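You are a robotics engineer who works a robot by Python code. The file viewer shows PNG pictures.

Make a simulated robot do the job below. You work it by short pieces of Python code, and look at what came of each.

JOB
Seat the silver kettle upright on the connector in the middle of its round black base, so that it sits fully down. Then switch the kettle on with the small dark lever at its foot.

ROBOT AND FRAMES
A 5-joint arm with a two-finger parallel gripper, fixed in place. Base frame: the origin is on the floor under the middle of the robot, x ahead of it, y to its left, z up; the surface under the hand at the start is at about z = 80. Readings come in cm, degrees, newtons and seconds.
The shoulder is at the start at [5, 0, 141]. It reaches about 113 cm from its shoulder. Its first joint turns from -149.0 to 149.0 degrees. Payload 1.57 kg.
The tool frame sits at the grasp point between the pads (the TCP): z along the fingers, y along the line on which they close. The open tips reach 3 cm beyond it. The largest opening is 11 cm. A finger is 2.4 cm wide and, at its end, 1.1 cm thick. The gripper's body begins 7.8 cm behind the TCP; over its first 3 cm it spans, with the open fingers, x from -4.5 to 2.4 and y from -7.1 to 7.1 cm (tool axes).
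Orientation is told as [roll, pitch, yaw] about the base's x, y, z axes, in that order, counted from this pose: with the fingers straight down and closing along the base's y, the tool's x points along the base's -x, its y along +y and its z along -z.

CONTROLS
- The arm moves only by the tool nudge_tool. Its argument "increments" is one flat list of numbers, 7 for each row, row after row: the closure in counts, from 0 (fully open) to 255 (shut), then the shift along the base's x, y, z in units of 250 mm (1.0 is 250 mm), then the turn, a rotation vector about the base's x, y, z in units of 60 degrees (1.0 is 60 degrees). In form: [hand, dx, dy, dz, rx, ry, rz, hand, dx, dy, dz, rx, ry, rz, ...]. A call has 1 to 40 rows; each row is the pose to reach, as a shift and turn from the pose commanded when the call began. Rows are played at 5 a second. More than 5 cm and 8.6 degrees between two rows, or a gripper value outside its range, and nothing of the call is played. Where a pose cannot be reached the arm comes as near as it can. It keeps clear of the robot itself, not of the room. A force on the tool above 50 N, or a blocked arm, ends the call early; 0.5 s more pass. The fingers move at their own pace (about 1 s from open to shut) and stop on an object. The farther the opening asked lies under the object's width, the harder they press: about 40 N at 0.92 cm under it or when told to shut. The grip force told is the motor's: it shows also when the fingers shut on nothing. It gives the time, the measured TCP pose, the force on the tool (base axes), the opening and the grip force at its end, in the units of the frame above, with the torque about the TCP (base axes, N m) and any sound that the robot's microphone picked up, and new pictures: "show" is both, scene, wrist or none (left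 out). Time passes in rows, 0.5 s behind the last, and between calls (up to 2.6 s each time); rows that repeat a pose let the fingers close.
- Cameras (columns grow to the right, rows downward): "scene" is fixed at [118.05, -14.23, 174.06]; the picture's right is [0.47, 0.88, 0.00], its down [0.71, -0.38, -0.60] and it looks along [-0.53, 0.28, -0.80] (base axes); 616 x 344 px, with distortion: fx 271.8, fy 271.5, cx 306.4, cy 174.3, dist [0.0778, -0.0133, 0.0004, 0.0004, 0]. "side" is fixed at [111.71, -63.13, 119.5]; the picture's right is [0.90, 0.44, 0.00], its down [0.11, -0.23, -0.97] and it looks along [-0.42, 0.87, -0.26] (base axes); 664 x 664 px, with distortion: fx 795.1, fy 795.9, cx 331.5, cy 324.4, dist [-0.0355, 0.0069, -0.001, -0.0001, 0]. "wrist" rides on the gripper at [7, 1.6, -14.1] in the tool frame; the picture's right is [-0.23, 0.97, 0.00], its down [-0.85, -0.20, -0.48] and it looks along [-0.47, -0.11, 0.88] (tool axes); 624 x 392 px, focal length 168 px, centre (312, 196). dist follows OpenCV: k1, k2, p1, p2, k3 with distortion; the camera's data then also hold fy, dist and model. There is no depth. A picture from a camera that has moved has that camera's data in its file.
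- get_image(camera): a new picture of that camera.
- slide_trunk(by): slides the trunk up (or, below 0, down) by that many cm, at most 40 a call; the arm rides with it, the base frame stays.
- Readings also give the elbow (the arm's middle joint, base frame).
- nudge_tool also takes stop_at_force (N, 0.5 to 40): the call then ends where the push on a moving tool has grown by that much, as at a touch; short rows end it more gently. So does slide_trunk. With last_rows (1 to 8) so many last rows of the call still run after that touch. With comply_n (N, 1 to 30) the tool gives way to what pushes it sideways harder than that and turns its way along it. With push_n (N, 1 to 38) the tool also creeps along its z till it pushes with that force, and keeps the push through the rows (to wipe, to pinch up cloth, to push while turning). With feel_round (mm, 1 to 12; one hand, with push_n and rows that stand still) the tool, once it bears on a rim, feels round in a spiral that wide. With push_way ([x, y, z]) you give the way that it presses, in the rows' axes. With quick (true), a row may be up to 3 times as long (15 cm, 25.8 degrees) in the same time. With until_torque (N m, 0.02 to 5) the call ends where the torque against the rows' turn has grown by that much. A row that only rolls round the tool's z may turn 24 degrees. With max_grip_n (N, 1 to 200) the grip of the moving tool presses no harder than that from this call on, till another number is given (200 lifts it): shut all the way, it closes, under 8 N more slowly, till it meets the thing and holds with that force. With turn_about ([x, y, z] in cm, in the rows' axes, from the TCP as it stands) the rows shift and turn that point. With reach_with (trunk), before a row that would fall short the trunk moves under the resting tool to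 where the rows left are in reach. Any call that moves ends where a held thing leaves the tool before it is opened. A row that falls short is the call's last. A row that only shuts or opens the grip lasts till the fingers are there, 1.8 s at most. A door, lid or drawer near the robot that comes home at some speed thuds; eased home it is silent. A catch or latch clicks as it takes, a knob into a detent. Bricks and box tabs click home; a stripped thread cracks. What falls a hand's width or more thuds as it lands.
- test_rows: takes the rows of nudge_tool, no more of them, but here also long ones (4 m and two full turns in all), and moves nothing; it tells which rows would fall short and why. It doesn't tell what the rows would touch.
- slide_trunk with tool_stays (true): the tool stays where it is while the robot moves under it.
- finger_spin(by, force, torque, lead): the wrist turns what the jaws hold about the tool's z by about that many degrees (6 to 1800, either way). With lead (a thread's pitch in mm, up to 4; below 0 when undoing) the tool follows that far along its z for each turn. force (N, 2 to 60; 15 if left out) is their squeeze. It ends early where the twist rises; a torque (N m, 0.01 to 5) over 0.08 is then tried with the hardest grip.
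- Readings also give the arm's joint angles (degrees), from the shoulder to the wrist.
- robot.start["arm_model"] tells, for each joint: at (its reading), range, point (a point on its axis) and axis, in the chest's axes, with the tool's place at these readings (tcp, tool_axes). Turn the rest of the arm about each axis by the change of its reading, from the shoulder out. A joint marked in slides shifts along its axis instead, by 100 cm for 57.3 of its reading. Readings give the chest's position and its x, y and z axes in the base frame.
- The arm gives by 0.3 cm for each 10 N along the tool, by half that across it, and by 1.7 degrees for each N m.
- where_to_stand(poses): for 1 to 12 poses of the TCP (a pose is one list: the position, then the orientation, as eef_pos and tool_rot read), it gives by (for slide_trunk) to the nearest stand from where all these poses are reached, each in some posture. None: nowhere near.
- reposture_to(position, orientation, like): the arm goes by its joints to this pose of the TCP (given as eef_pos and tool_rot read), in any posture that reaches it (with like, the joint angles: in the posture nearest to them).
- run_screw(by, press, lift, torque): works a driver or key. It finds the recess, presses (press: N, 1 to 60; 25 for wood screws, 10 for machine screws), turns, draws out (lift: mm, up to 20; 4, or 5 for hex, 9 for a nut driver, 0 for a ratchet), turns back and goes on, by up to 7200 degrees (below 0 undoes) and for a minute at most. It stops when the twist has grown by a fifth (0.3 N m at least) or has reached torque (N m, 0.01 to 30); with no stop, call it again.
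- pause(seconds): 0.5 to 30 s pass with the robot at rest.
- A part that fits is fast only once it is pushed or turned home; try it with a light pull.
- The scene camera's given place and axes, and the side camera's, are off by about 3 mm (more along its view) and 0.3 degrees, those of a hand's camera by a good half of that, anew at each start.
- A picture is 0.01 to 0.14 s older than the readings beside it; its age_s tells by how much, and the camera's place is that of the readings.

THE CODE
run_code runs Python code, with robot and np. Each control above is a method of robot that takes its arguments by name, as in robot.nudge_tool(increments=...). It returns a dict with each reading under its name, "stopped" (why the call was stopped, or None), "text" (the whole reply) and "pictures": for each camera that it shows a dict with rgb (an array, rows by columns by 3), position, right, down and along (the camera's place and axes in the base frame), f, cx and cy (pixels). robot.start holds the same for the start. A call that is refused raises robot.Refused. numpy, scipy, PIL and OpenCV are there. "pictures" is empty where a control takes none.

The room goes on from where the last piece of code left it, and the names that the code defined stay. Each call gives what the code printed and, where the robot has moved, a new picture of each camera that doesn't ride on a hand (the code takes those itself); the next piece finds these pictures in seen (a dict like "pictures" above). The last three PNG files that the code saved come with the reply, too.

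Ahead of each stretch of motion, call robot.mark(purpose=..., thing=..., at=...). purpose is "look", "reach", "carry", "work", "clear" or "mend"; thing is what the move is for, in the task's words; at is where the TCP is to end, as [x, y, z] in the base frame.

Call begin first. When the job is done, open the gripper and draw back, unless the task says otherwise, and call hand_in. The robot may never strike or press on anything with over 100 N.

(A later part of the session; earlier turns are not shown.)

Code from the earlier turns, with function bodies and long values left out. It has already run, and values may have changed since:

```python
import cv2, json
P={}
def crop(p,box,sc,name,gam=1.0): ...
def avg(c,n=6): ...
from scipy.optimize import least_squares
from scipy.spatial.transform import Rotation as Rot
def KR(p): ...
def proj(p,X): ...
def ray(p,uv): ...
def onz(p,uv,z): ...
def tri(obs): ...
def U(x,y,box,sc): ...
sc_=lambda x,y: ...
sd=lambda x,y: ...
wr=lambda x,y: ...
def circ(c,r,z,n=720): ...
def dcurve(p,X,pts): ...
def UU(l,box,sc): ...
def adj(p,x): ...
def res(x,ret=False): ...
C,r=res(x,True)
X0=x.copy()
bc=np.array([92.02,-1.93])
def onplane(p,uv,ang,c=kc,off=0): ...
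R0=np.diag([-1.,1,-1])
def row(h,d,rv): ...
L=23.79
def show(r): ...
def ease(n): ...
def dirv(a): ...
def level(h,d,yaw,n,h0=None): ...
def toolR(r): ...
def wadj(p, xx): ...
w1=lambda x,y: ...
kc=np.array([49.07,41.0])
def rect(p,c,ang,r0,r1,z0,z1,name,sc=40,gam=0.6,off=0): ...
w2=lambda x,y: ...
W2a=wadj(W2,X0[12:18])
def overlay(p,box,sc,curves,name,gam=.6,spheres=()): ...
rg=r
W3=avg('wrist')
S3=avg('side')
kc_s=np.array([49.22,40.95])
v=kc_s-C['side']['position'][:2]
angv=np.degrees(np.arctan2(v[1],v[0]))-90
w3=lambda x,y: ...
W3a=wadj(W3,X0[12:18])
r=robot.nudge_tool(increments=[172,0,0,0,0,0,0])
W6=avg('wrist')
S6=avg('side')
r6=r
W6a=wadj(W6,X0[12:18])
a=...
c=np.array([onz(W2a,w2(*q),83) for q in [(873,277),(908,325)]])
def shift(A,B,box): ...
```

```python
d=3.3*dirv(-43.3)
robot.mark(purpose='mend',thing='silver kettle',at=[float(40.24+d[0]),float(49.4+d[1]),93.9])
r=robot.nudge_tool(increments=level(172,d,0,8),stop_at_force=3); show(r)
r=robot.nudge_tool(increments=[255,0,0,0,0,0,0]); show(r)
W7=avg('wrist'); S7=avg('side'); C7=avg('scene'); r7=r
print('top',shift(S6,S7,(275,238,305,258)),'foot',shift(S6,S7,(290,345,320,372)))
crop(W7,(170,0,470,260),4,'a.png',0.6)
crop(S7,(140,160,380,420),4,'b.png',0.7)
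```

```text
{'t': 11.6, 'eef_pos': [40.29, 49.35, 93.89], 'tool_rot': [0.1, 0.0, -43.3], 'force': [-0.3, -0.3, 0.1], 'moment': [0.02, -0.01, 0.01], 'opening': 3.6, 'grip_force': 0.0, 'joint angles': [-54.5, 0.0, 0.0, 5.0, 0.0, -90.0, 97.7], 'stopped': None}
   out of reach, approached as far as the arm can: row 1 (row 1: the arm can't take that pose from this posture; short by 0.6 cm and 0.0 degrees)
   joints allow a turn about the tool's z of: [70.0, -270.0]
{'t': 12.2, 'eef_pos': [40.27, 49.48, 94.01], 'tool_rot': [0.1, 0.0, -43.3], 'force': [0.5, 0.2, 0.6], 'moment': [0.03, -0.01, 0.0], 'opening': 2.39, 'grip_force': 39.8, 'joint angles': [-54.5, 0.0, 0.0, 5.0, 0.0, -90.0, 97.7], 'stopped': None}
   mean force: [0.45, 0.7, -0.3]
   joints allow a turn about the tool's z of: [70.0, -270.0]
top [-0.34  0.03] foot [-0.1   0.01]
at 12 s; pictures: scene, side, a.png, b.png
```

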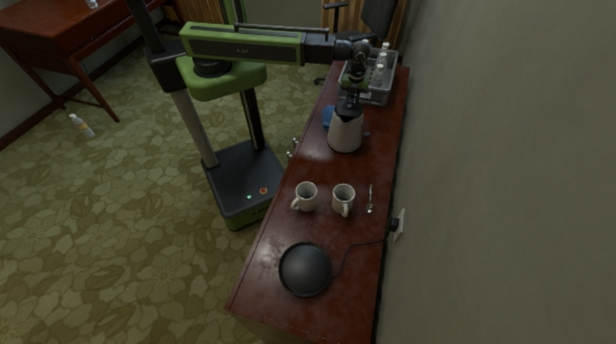

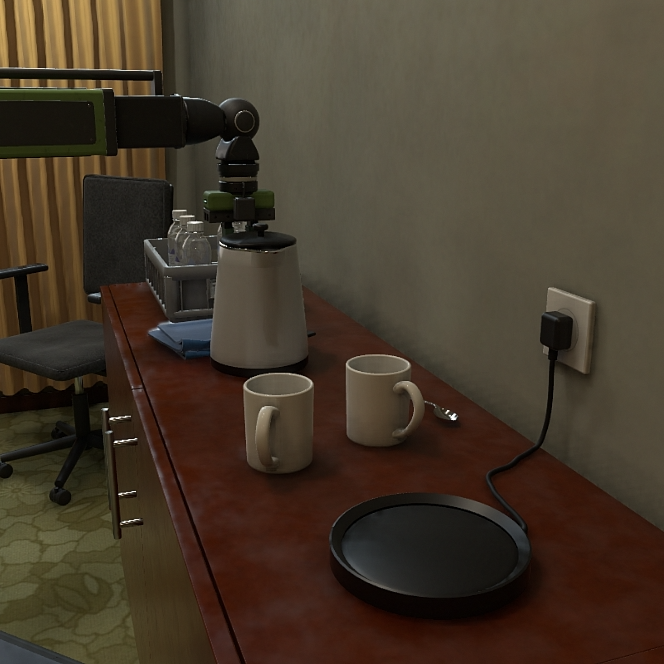

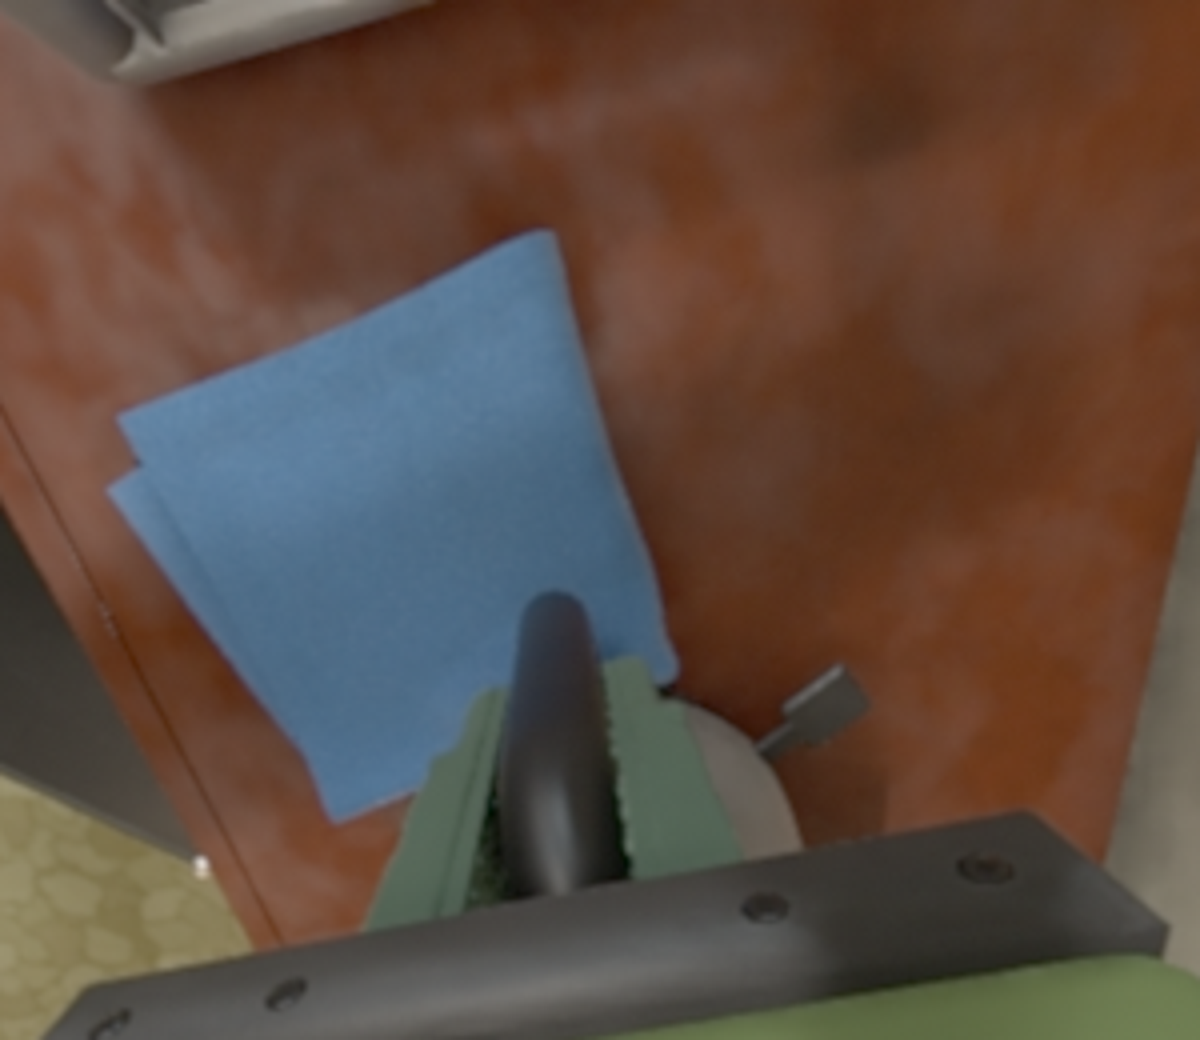

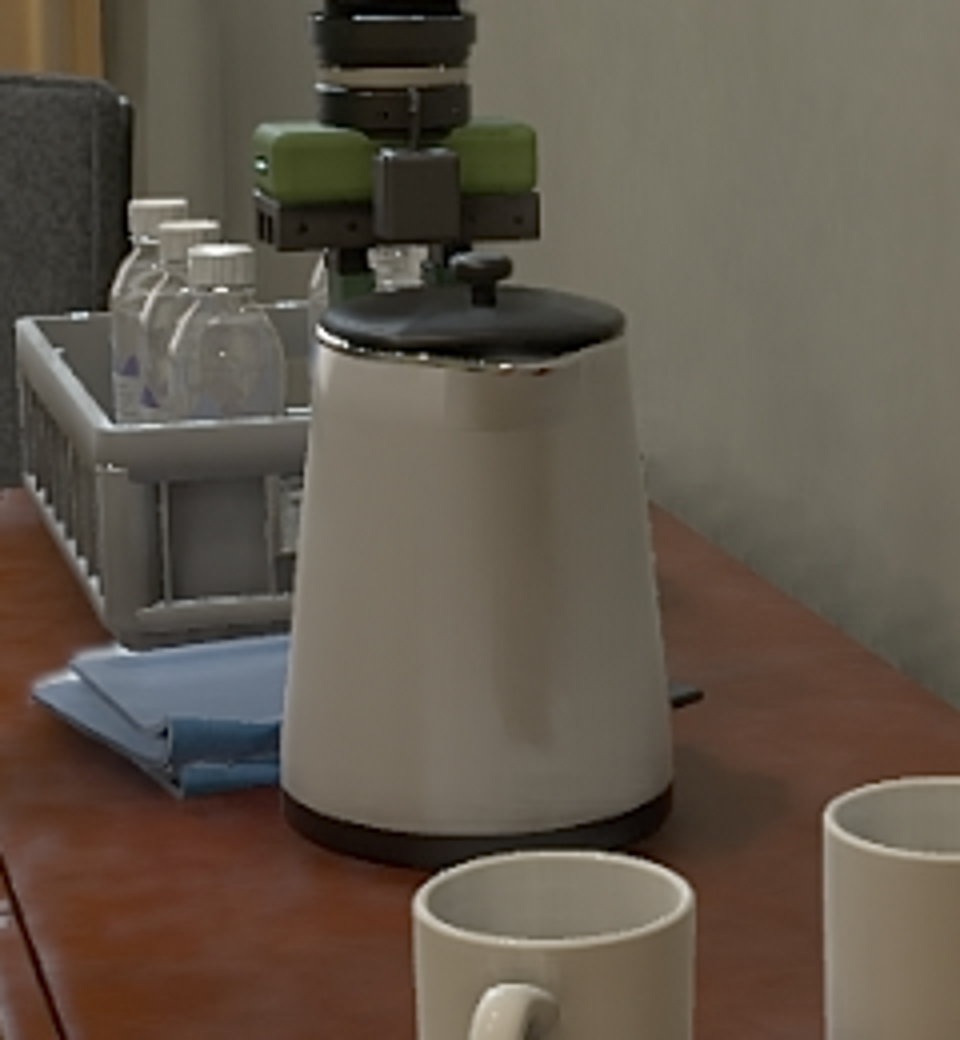

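```python
print(r['text'])
for dz in (-1,-.6,-.3,0,.3,.6,.9,1.2,1.5,2):
    print(dz,robot.test_rows(increments=[float(v) for v in row(172,[d[0],d[1],dz],[0,0,0])])['text'][:130])
```

```text
t: 12.2
eef_pos: [40.27, 49.48, 94.01]
tool_rot: [0.1, 0.0, -43.3]
force: [0.5, 0.2, 0.6]
mean force: [0.45, 0.7, -0.3]
moment: [0.03, -0.01, 0.0]
opening: 2.39
grip_force: 39.8
joint angles: [-54.5, 0.0, 0.0, 5.0, 0.0, -90.0, 97.7]
elbow: [34.28, 41.25, 117.48]
joints allow a turn about the tool's z of: [70.0, -270.0]
trunk travel left (down, up): [-67.2, 29.8]
chest position: [-0.04, -0.03, 117.84]
chest axes: [[1.0, 0.0, 0.0001], [0.0, 1.0, -0.0001], [-0.0001, 0.0001, 1.0]]
-1 would fall short: row 1 (row 1: the arm can't take that pose from this posture; short by 3.0 cm and 0.0 degrees; no clear posture 
-0.6 would fall short: row 1 (row 1: the arm can't take that pose from this posture; short by 2.3 cm and 0.0 degrees; no clear posture 
-0.3 every row is in reach
0 every row is in reach
0.3 would fall short: row 1 (row 1: the arm can't take that pose from this posture; short by 1.2 cm and 0.0 degrees; no clear posture 
0.6 would fall short: row 1 (row 1: the arm can't take that pose from this posture; short by 2.3 cm and 0.0 degrees; no clear posture 
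0.9 would fall short: row 1 (row 1: the arm can't take that pose from this posture; short by 3.0 cm and 0.0 degrees; no clear posture 
1.2 would fall short: row 1 (row 1: the arm can't take that pose from this posture; short by 3.3 cm and 0.0 degrees; no clear posture 
1.5 would fall short: row 1 (row 1: the arm can't take that pose from this posture; short by 3.4 cm and 0.0 degrees; no clear posture 
2 would fall short: row 1 (row 1: the arm can't take that pose from this posture; short by 3.7 cm and 0.0 degrees; no clear posture
at 12 s; pictures: scene, side
```

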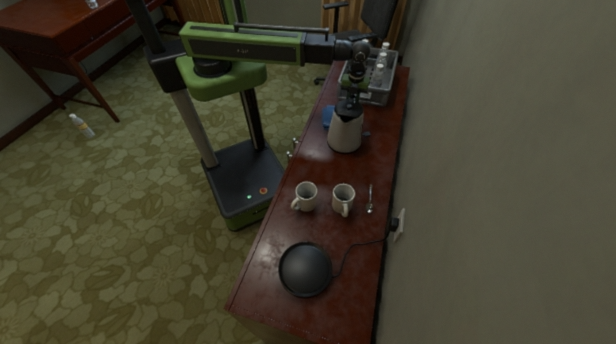

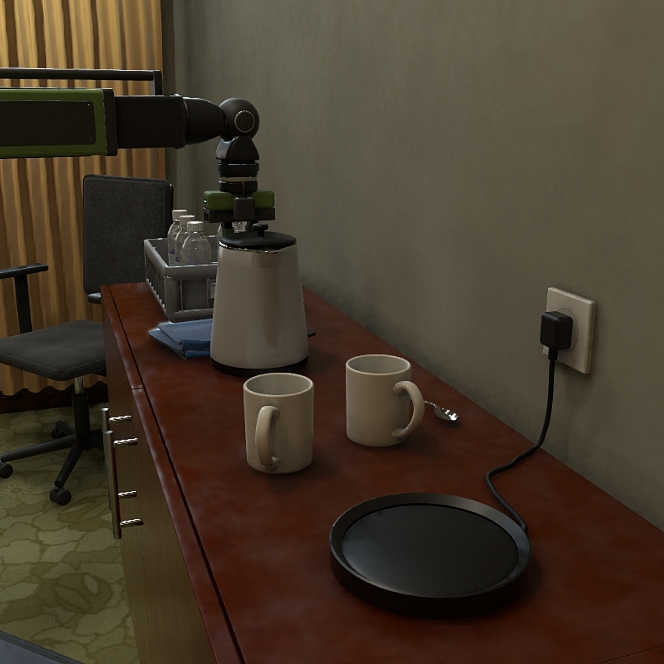

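```python
def fitz(rows,span=1.2):
    A=np.array(rows,float).reshape(-1,7); ok=[]
    for dz in np.arange(-span,span+.01,.1):
        B=A[:1].copy(); B[0,1:]=0; B[0,1]=.02; B[0,3]=dz/25
        if robot.test_rows(increments=B.ravel().tolist())['text'].startswith('every'): ok.append(dz)
    dz=float(np.mean(ok)); A[:,3]+=dz/25
    t=robot.test_rows(increments=A.ravel().tolist())['text']; print('dz',np.round(ok,2),t)
    assert t.startswith('every')
    return A.ravel().tolist()
d=3.35*dirv(-42.5)
rows=fitz(row(172,[0,0,0],[0,0,0])*2+level(172,d,0,7),0.6)
robot.mark(purpose='mend',thing='silver kettle',at=[float(40.27+d[0]),float(49.45+d[1]),94.0])
r=robot.nudge_tool(increments=rows,stop_at_force=3.5); show(r)
W7=avg('wrist'); S7=avg('side'); C7=avg('scene'); r7=r
print('top',shift(S6,S7,(280,240,305,258)),'foot',shift(S6,S7,(290,345,320,372)))
crop(W7,(170,0,470,260),4,'a.png',0.6)
crop(S7,(140,160,380,420),4,'b.png',0.7)
```

```text
dz [-0.2 -0.1 -0.   0.1  0.2] every row is in reach
{'t': 14.9, 'eef_pos': [42.79, 47.21, 93.99], 'tool_rot': [0.1, 0.0, -43.3], 'force': [0.2, 0.3, 0.6], 'moment': [0.03, 0.04, -0.02], 'opening': 3.56, 'grip_force': 0.1, 'joint angles': [-51.3, 0.0, 0.0, 4.9, 0.0, -90.0, 94.5], 'stopped': None}
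   joints allow a turn about the tool's z of: [70.0, -260.0]
top [-0.39  0.1 ] foot [-0.17  0.03]
at 15 s; pictures: scene, side, a.png, b.png
```

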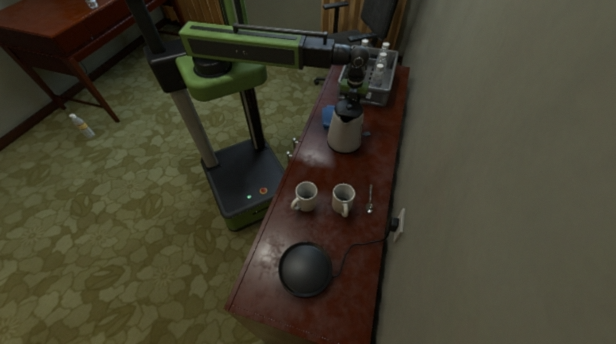

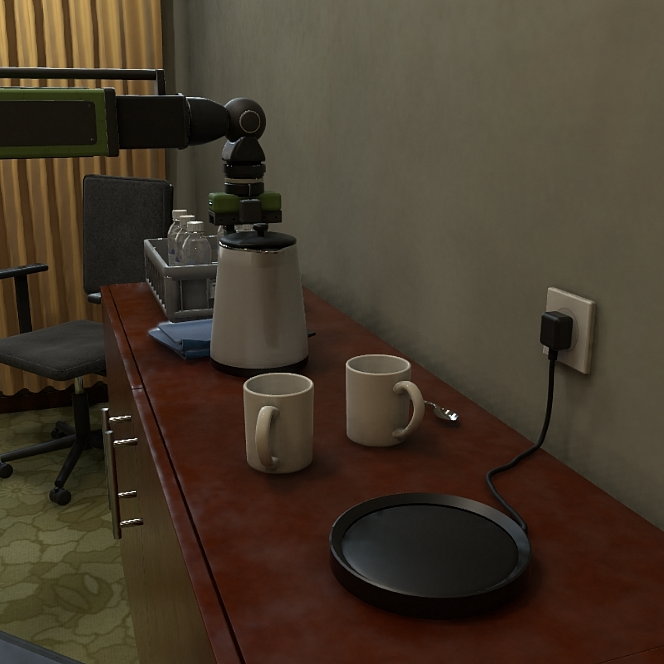

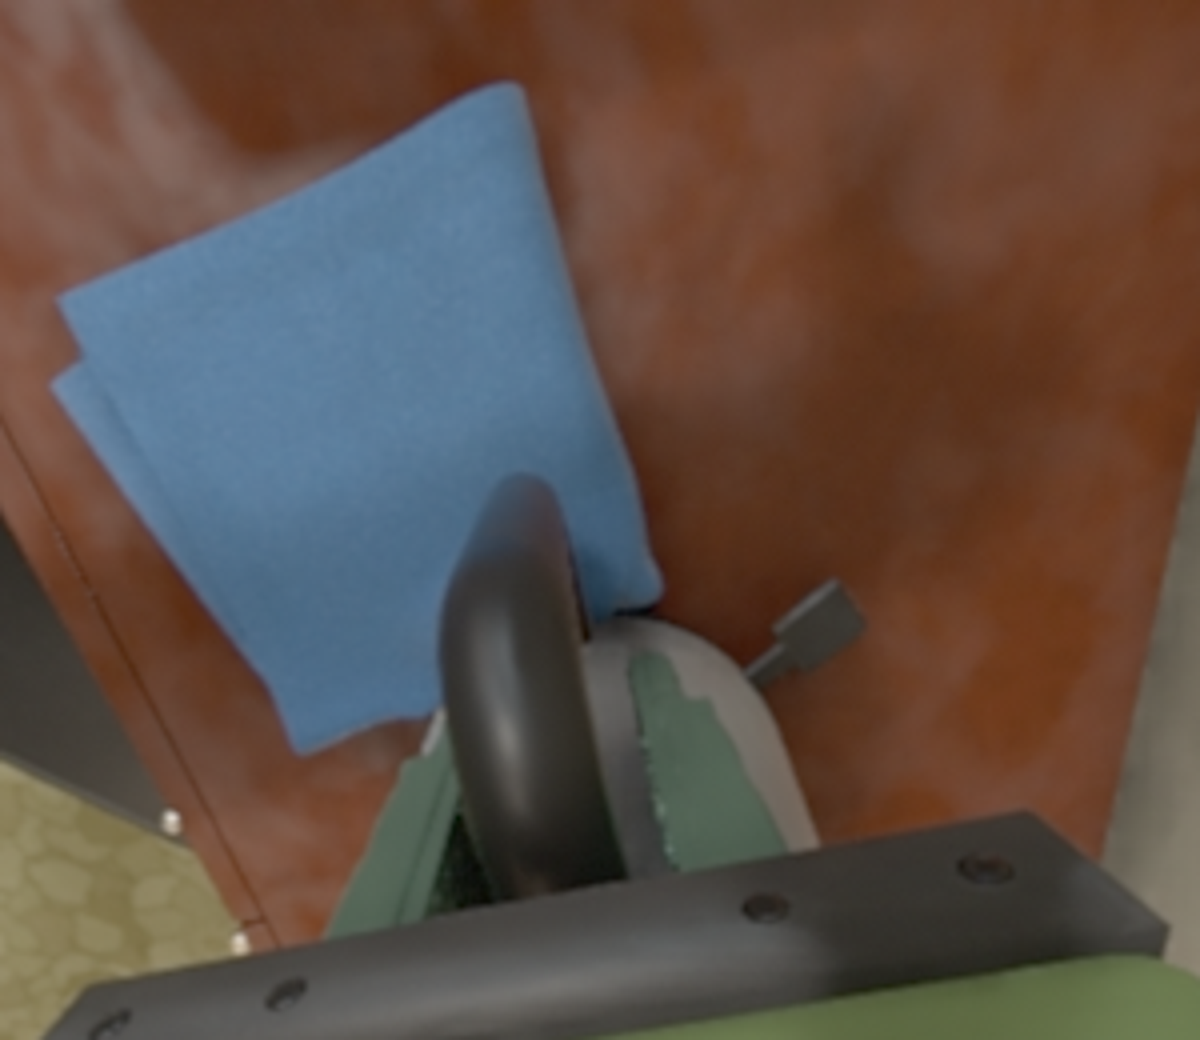

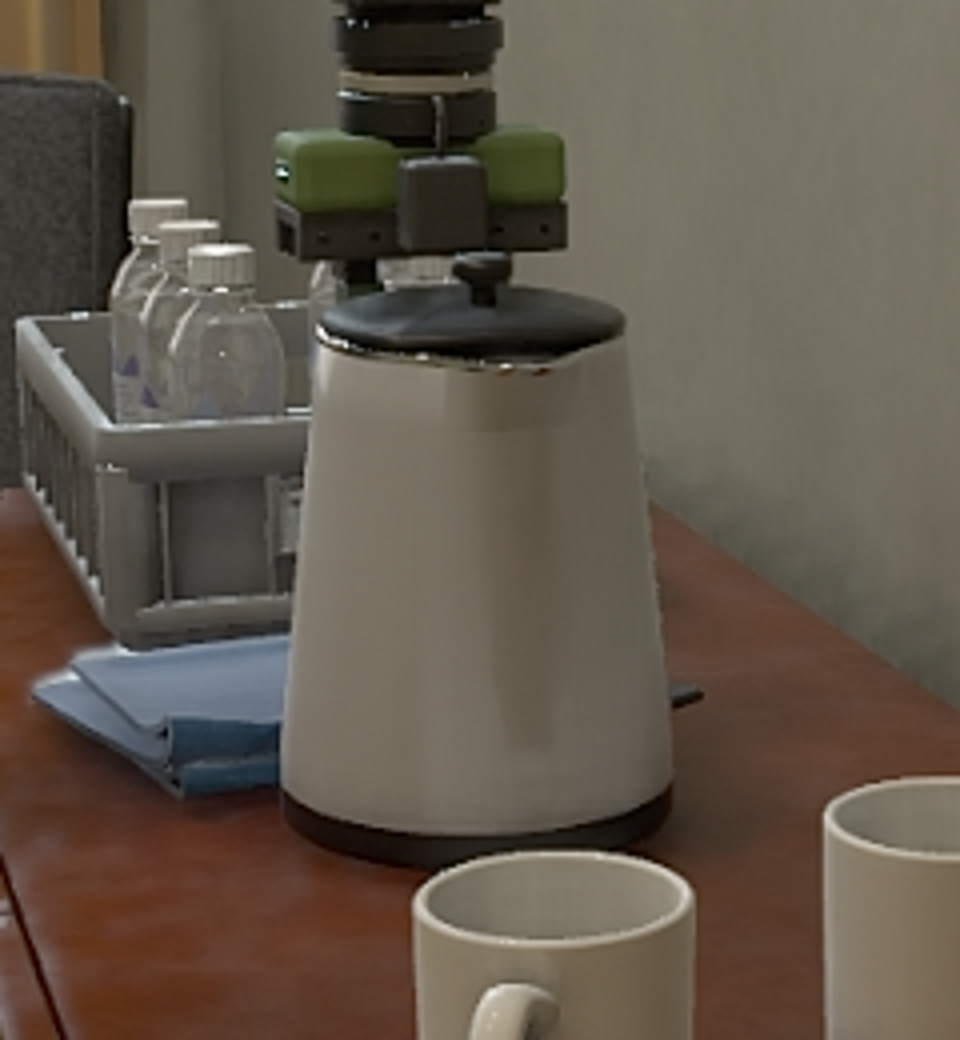

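```python
r=robot.nudge_tool(increments=[255,0,0,0,0,0,0]); show(r)
W8=avg('wrist'); S8=avg('side'); r8=r
print('top',shift(S7,S8,(280,240,305,258)),'foot',shift(S7,S8,(290,345,320,372)))
if 1.7<r['opening']<2.9 and np.linalg.norm(r['force'])<12:
    robot.mark(purpose='carry',thing='silver kettle',at=[42.8,47.2,108.5])
    r=robot.slide_trunk(by=3); show(r)
W9=avg('wrist'); S9=avg('side'); r9=r
crop(W8,(170,0,470,260),4,'c.png',0.6)
crop(W9,(170,0,470,260),4,'a.png',0.6)
crop(S9,(140,160,380,420),4,'b.png',0.7)
```

```text
{'t': 15.6, 'eef_pos': [42.77, 47.2, 93.99], 'tool_rot': [0.1, -0.1, -43.3], 'force': [0.0, -0.9, 0.1], 'moment': [-0.04, -0.01, -0.04], 'opening': 2.37, 'grip_force': 40.2, 'joint angles': [-51.3, 0.0, 0.0, 4.8, -0.1, -90.0, 94.6], 'stopped': None}
   mean force: [-0.22, -0.25, -0.15]
   joints allow a turn about the tool's z of: [70.0, -260.0]
top [0.71 0.02] foot [ 0.08 -0.06]
{'t': 16.7, 'eef_pos': [42.86, 47.27, 97.33], 'tool_rot': [-0.1, 0.9, -43.2], 'force': [0.4, -0.3, -14.0], 'moment': [0.56, 0.6, 0.0], 'opening': 2.37, 'grip_force': 39.9, 'joint angles': [-51.0, 0.0, 0.0, 4.9, 0.9, -89.9, 94.2], 'stopped': None}
at 17 s; pictures: scene, side, c.png, a.png, b.png
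```

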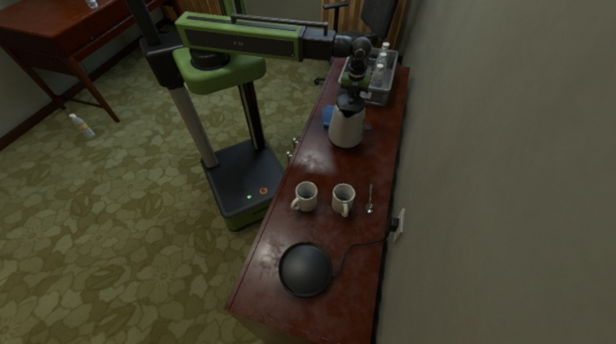

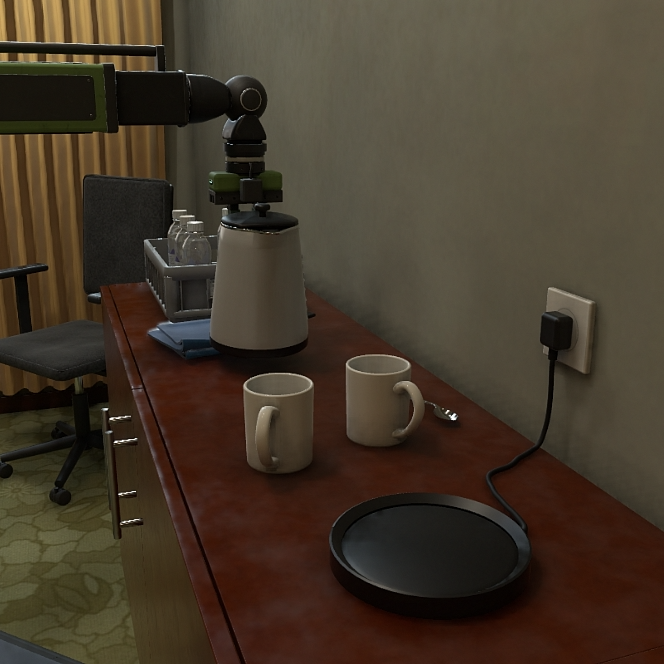

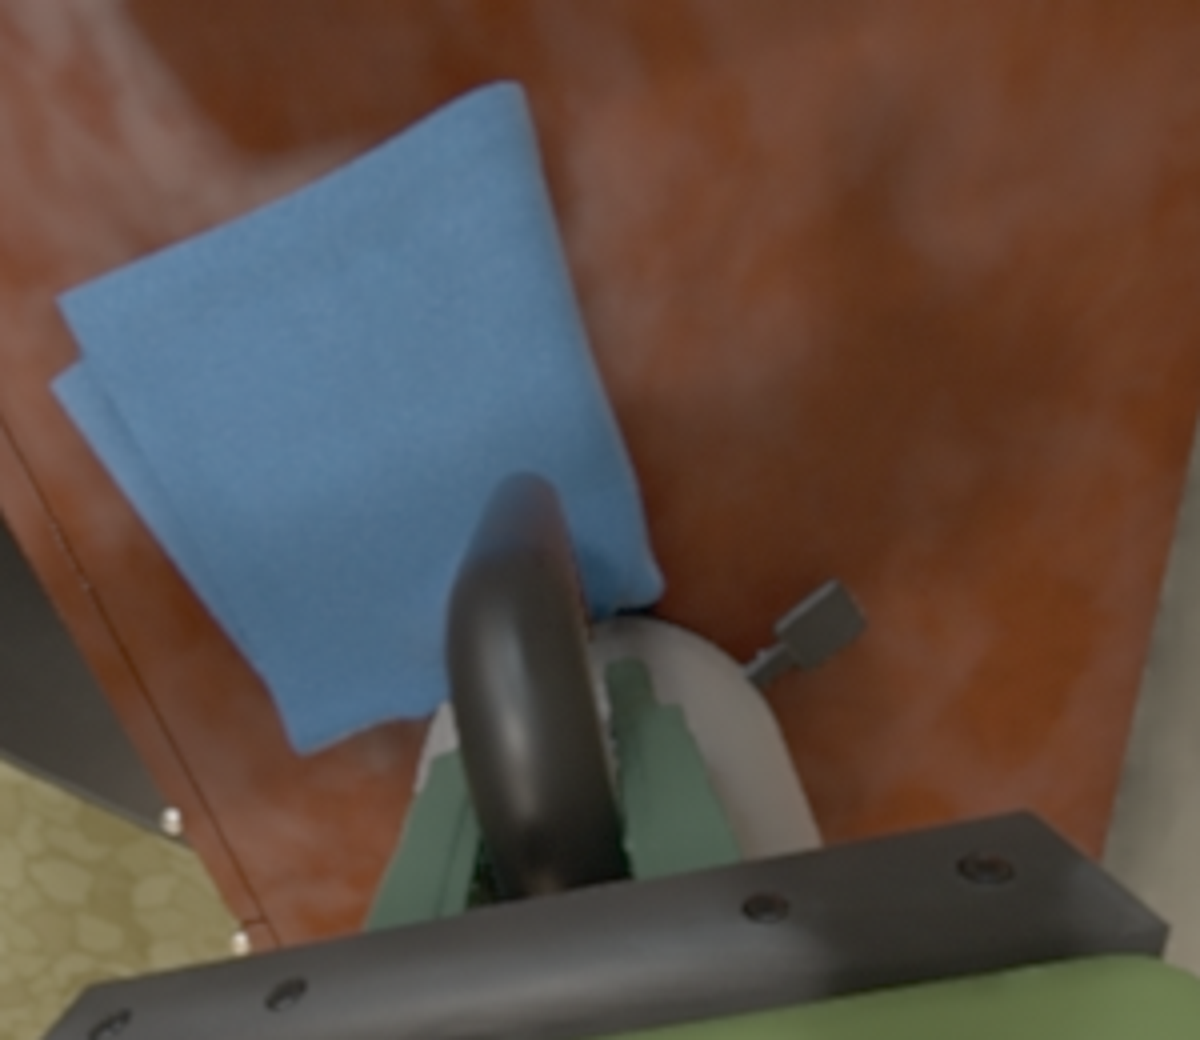

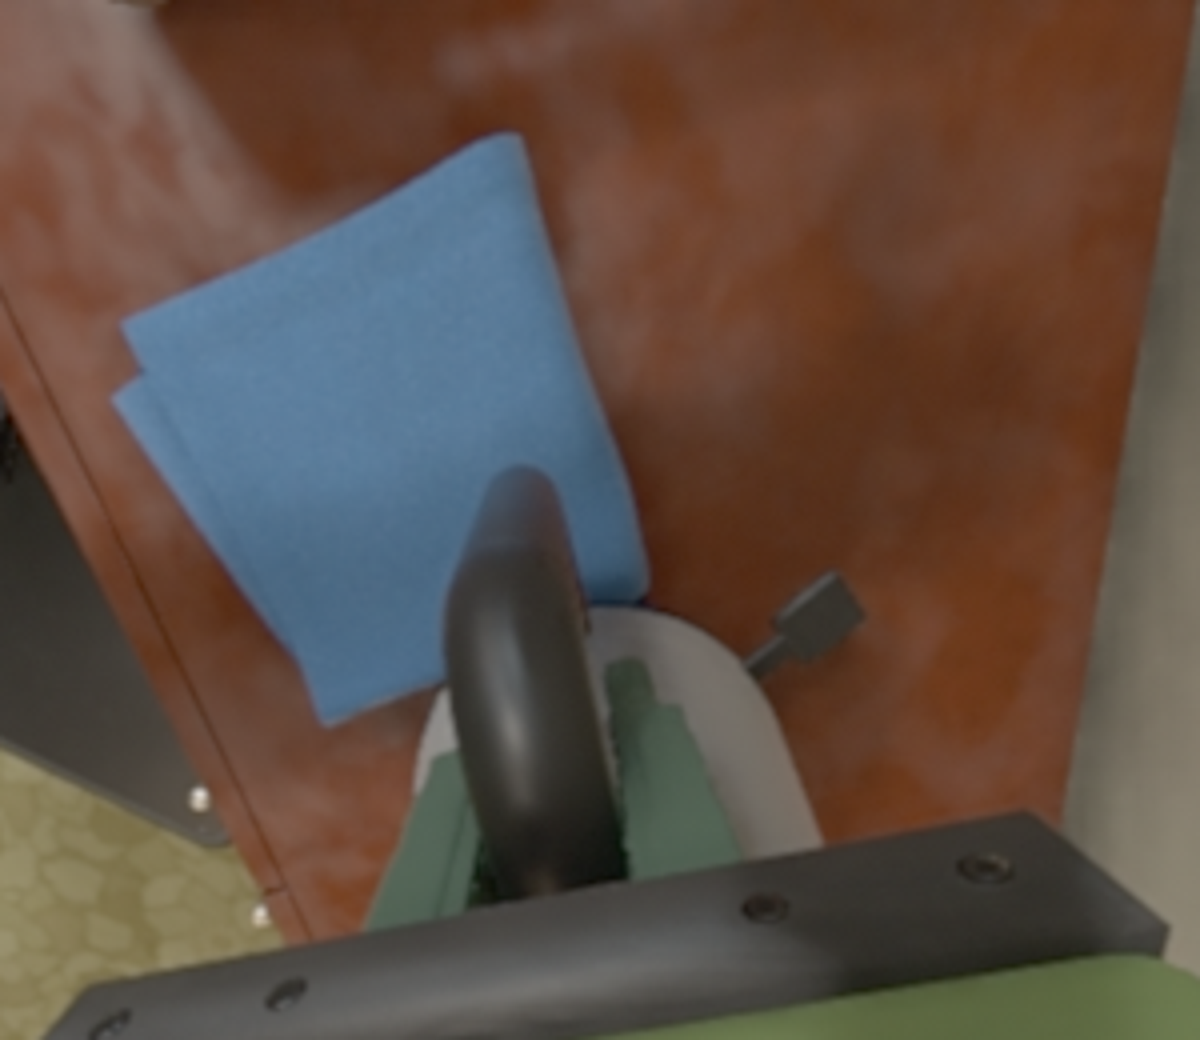

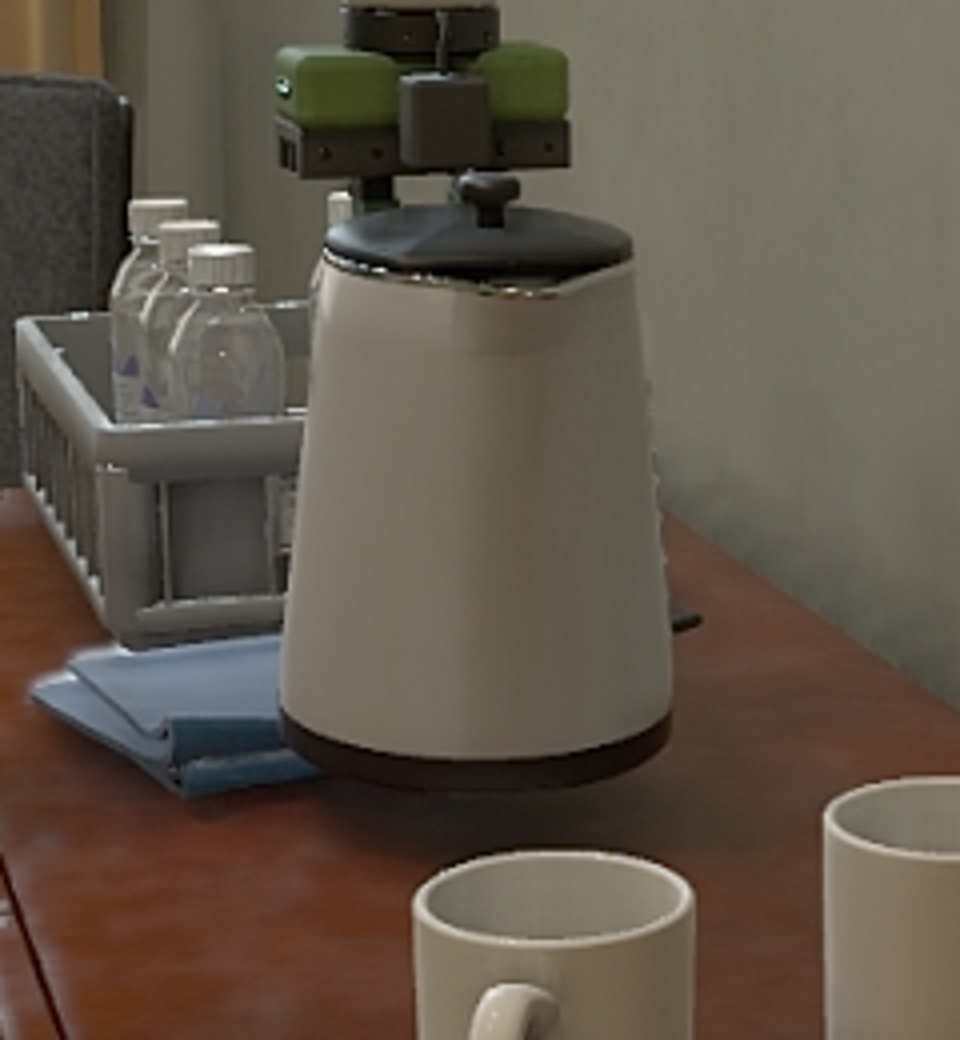

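```python
robot.mark(purpose='carry',thing='silver kettle',at=[42.8,47.2,108.3])
r=robot.slide_trunk(by=10.7); show(r)
W10=avg('wrist'); S10=avg('side'); C10=avg('scene'); r10=r
print('slip',shift(W9,W10,(358,138,392,172)),shift(W8,W10,(358,138,392,172)))
crop(S10,(170,100,350,310),5,'b.png',0.7)
crop(C10,(305,55,395,145),10,'a.png',0.6)
```

```text
{'t': 18.5, 'eef_pos': [42.74, 47.19, 107.87], 'tool_rot': [0.0, 0.3, -43.2], 'force': [-0.2, 0.3, -14.0], 'moment': [0.61, 0.61, 0.01], 'opening': 2.37, 'grip_force': 40.3, 'joint angles': [-51.3, 0.0, 0.0, 4.8, 0.2, -89.9, 94.5], 'stopped': None}
slip [ 0.18 -0.58] [  5.66 -35.69]
at 18 s; pictures: scene, side, b.png, a.png
```

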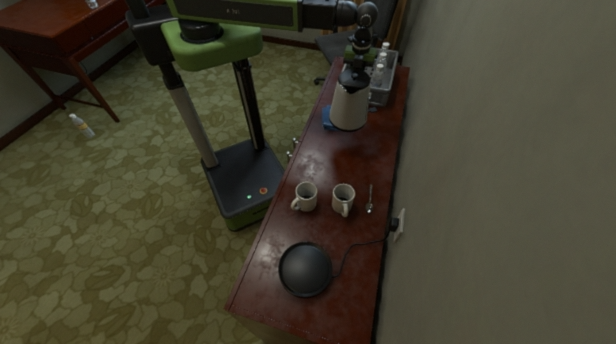

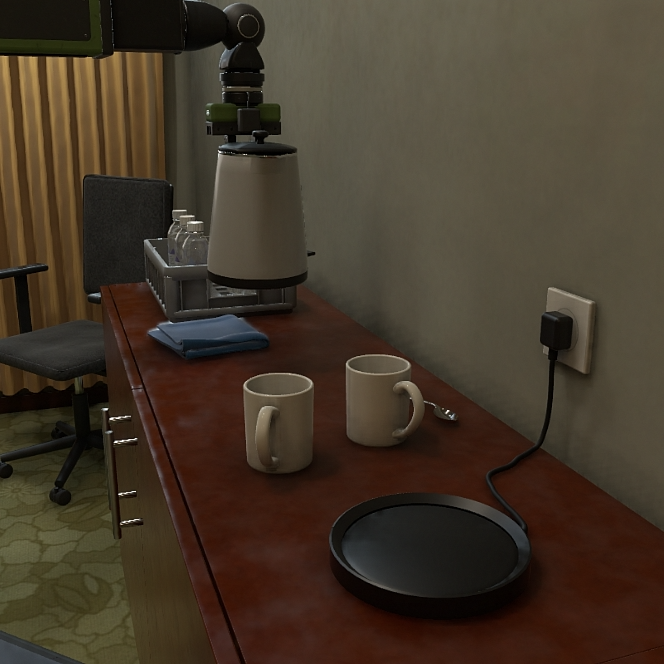

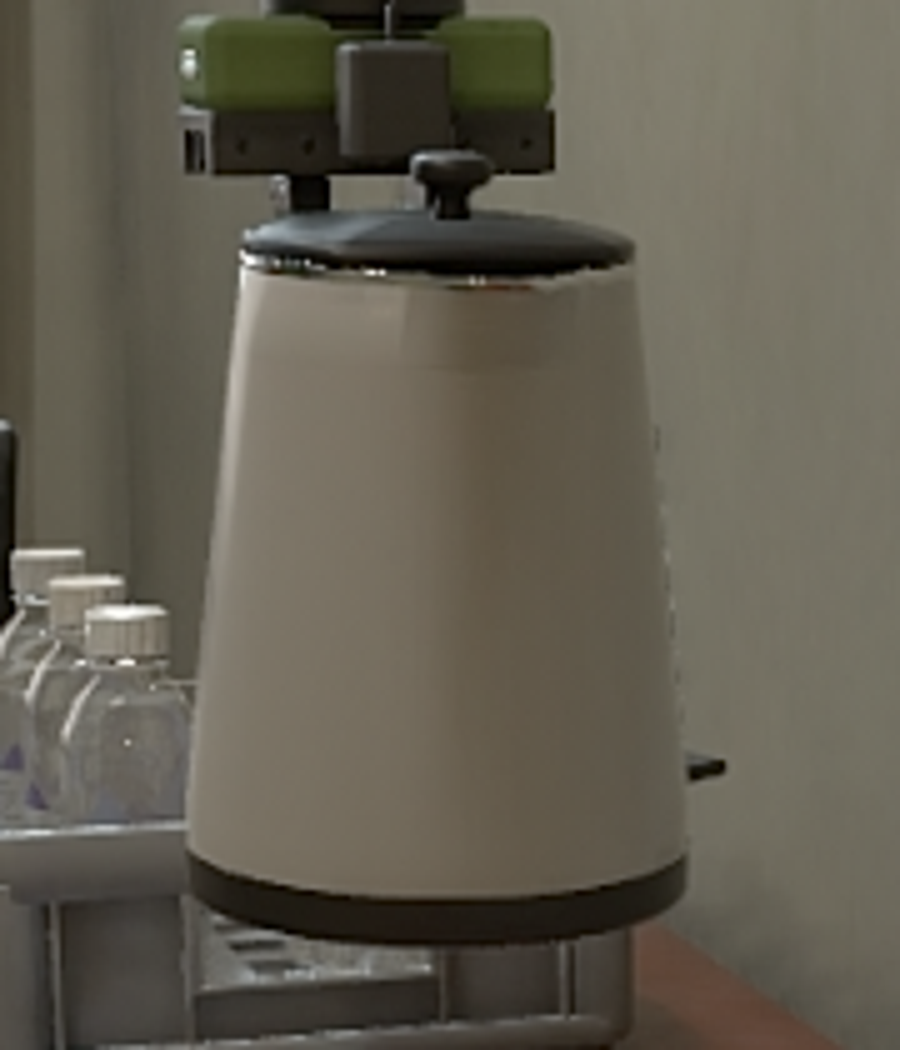

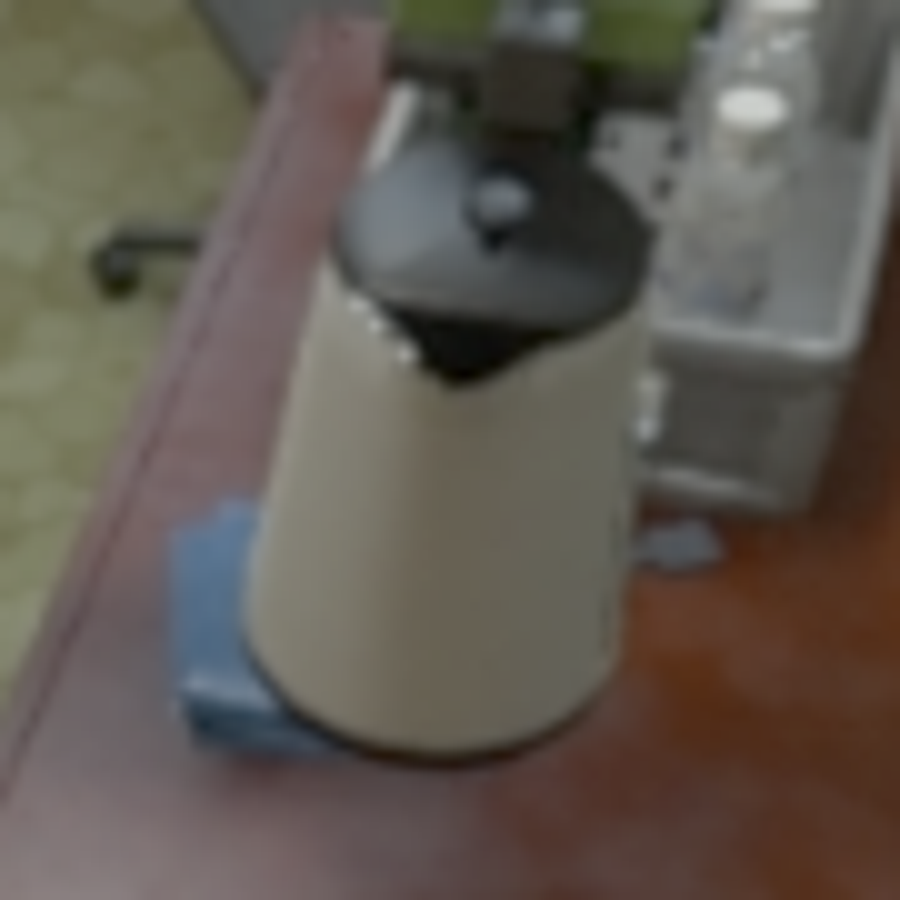

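```python
def kpose(y,yaw):
    return Rot.from_rotvec(np.radians([y[3],y[4],0])).as_matrix()@Rot.from_euler('z',yaw,degrees=True).as_matrix(),np.array(y[:3])
def kfit(obs,y0,yaw,pts=()):
    def f(y):
        Rk,t=kpose(y,yaw)
        o=[dcurve(p,circ((0,0),rad,h)@Rk.T+t,q) for p,rad,h,q in obs]
        o+=[proj(p,Rk@np.array(X)+t)[0]-uv for p,X,uv in pts]
        return np.concatenate(o)
    so=least_squares(f,y0); print('res',f(so.x)); print('sd',.5*np.sqrt(np.diag(np.linalg.inv(so.jac.T@so.jac)))); return so.x
b=((170,100),5); c_=((305,55),10)
y=kfit([(C['side'],7.96,0,UU([(195,895),(260,925),(350,941),(450,945),(560,937),(640,918),(680,895)],*b)),
        (C['side'],7.96,1.22,UU([(190,856),(260,884),(350,897),(450,900),(560,893),(640,877),(682,858)],*b)),
        (C['side'],5.82,19.28,UU([(243,243),(636,250)],*b)),
        (C['scene'],5.82,19.28,UU([(335,225),(370,165),(655,245),(630,305)],*c_)),
        (C['scene'],7.96,0,UU([(255,665),(320,735),(440,768),(560,735)],*c_))],[48,42,95,0,0],-43.3,
       pts=[(C['side'],(1.28,0,22),U(452,157,*b)),(C['scene'],(1.28,0,22),U(502,198,*c_))])
print(y)
Rk,tk=kpose(y,-43.3); Rt=toolR(r10); pt=np.array(r10['eef_pos'])
print('foot in tool',Rt.T@(tk-pt),'axis in tool',np.degrees(Rt.T@Rk[:,2]))
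crop(W10,(170,0,470,260),4,'a.png',0.6)
```

```text
res [-0.2   0.5   0.71  0.57  0.35 -0.07 -0.54  0.32  0.22 -0.08 -0.43 -0.53 -0.49 -0.21  0.37  0.42 -0.67 -0.06  0.45  0.6  -0.31  0.24  0.64  0.59
  0.3   0.34 -0.99 -0.32]
sd [0.11 0.15 0.05 0.45 0.39]
[47.79 42.14 94.76  2.05  2.86]
foot in tool [-7.2  -0.22 13.08] axis in tool [ -3.18   0.46 -57.21]
at 18 s; pictures: a.png
```

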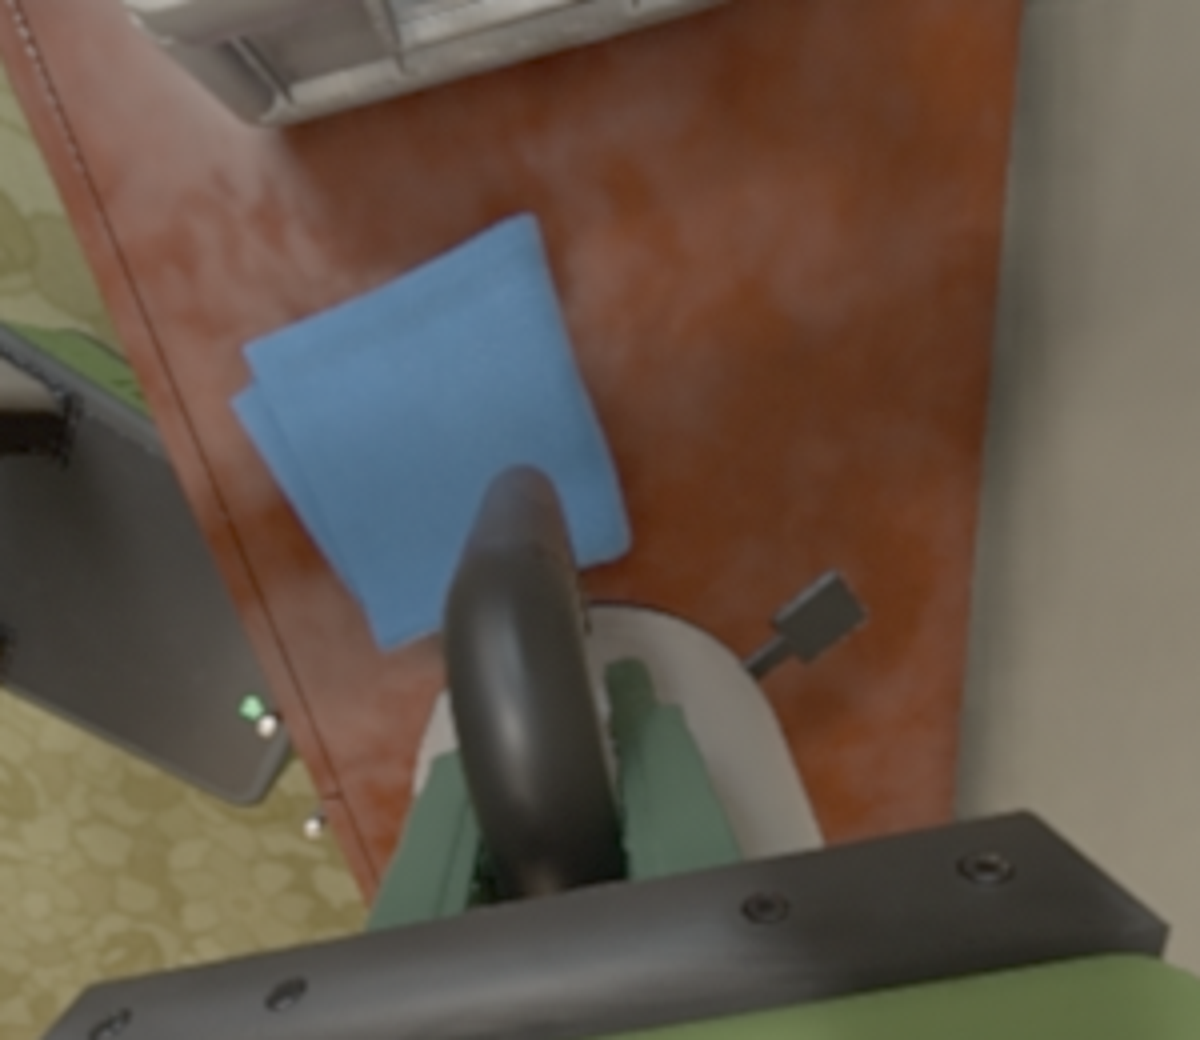

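```python
def Rtool(yaw,lean):  # lean>0: the wrist leans toward the tool's +x (away from the kettle)
    return Rot.from_euler('z',yaw,degrees=True).as_matrix()@Rot.from_euler('y',-lean,degrees=True).as_matrix()@R0
def mkrows(p0,Rs0,poses):
    rows=[]
    for h,xy,Rm in poses:
        dz=L*(Rm[2,2]-Rs0[2,2])
        rows+=row(h,[xy[0]-p0[0],xy[1]-p0[1],dz],np.degrees(Rot.from_matrix(Rm@Rs0.T).as_rotvec()))
    return [float(v) for v in rows]
ft=np.array([-7.25,-0.1,13.08]); Rs=Rtool(-43.3,0); p0=pt.copy()
f0=(p0+Rs@ft)[:2]
poses=[]
for s_ in ease(26):
    Rm=Rtool(-43.3+83.3*s_,3.1*s_); poses.append((255,f0+(bc-f0)*s_-(Rm@ft)[:2],Rm))
print(poses[-1][1])
rows=fitz(mkrows(p0,Rs,poses))
robot.mark(purpose='carry',thing='silver kettle',at=[float(poses[-1][1][0]),float(poses[-1][1][1]),107.9])
r=robot.nudge_tool(increments=rows); show(r)
W11=avg('wrist'); S11=avg('side'); C11=avg('scene'); r11=r
crop(W11,(170,0,470,260),4,'a.png',0.6)
crop(S11,(250,130,580,630),2.4,'b.png',0.6)
```

```text
[85.87 -6.96]
dz [-0.2 -0.1  0.   0.1  0.2] would fall short: row 14, 16, 17, 18, 19 (row 14: the arm can't take that pose from this posture; short by 1.0 cm and 1.0 degrees; another posture of the arm reaches the last pose; with reach_with the robot looks for a place from which the rows are in reach)
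Traceback (most recent call last):
  File "code24", line 16, in <module>
    rows=fitz(mkrows(p0,Rs,poses))
  File "code20", line 9, in fitz
    assert t.startswith('every')
           ~~~~~~~~~~~~^^^^^^^^^
AssertionError
at 18 s; pictures: scene, side
```

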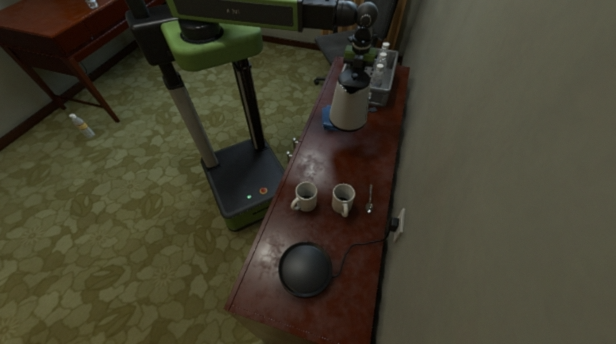

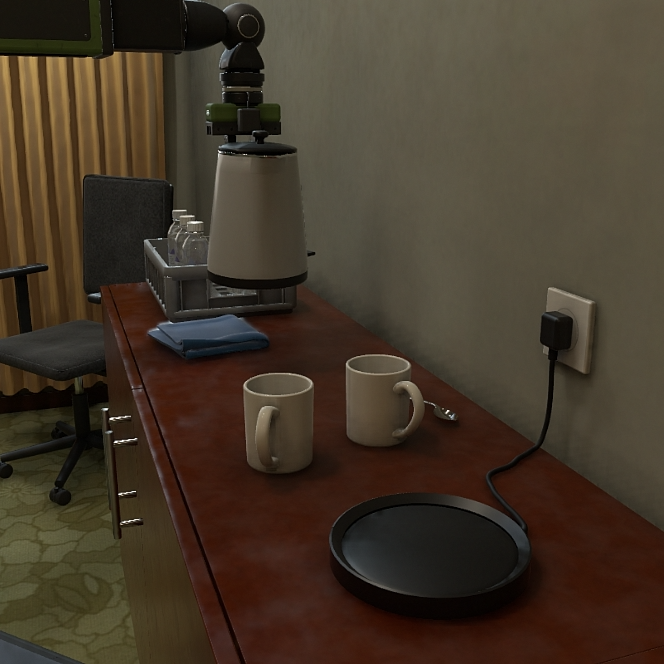

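```python
def trap(n,a=0.25):
    t=(np.arange(n)+.5)/n; v=np.minimum(1,np.minimum(t,1-t)/a); return np.cumsum(v)/v.sum()
def carry(S,lean=3.1,dy=83.3):
    poses=[]
    for s_ in S:
        Rm=Rtool(-43.3+dy*s_,lean*s_); poses.append((255,f0+(bc-f0)*s_-(Rm@ft)[:2],Rm))
    return poses
for nm,ps in [('e32',carry(ease(32))),('e40',carry(ease(40))),('t28',carry(trap(28))),('t34',carry(trap(34))),('t40',carry(trap(40))),('e26 nolean',carry(ease(26),0))]:
    print(nm,robot.test_rows(increments=mkrows(p0,Rs,ps))['text'][:170])
```

```text
e32 would fall short: row 16, 17, 18, 21, 25, 26 (row 16: the arm can't take that pose from this posture; short by 2.3 cm and 3.0 degrees; another posture of the arm reaches 
e40 would fall short: row 16, 25, 26 (row 16: the arm can't take that pose from this posture; short by 1.3 cm and 1.0 degrees; another posture of the arm reaches the last pos
t28 would fall short: row 16, 17, 18, 19 (row 16: the arm can't take that pose from this posture; short by 2.3 cm and 3.0 degrees; another posture of the arm reaches the last
t34 would fall short: row 16, 25, 26 (row 16: the arm can't take that pose from this posture; short by 1.0 cm and 1.0 degrees; another posture of the arm reaches the last pos
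t40 would fall short: row 16, 25, 26 (row 16: the arm can't take that pose from this posture; short by 1.2 cm and 1.0 degrees; another posture of the arm reaches the last pos
e26 nolean would fall short: row 14, 16, 17, 18, 19 (row 14: the arm can't take that pose from this posture; short by 1.0 cm and 1.0 degrees; another posture of the arm reaches the
at 18 s; pictures: scene, side
```

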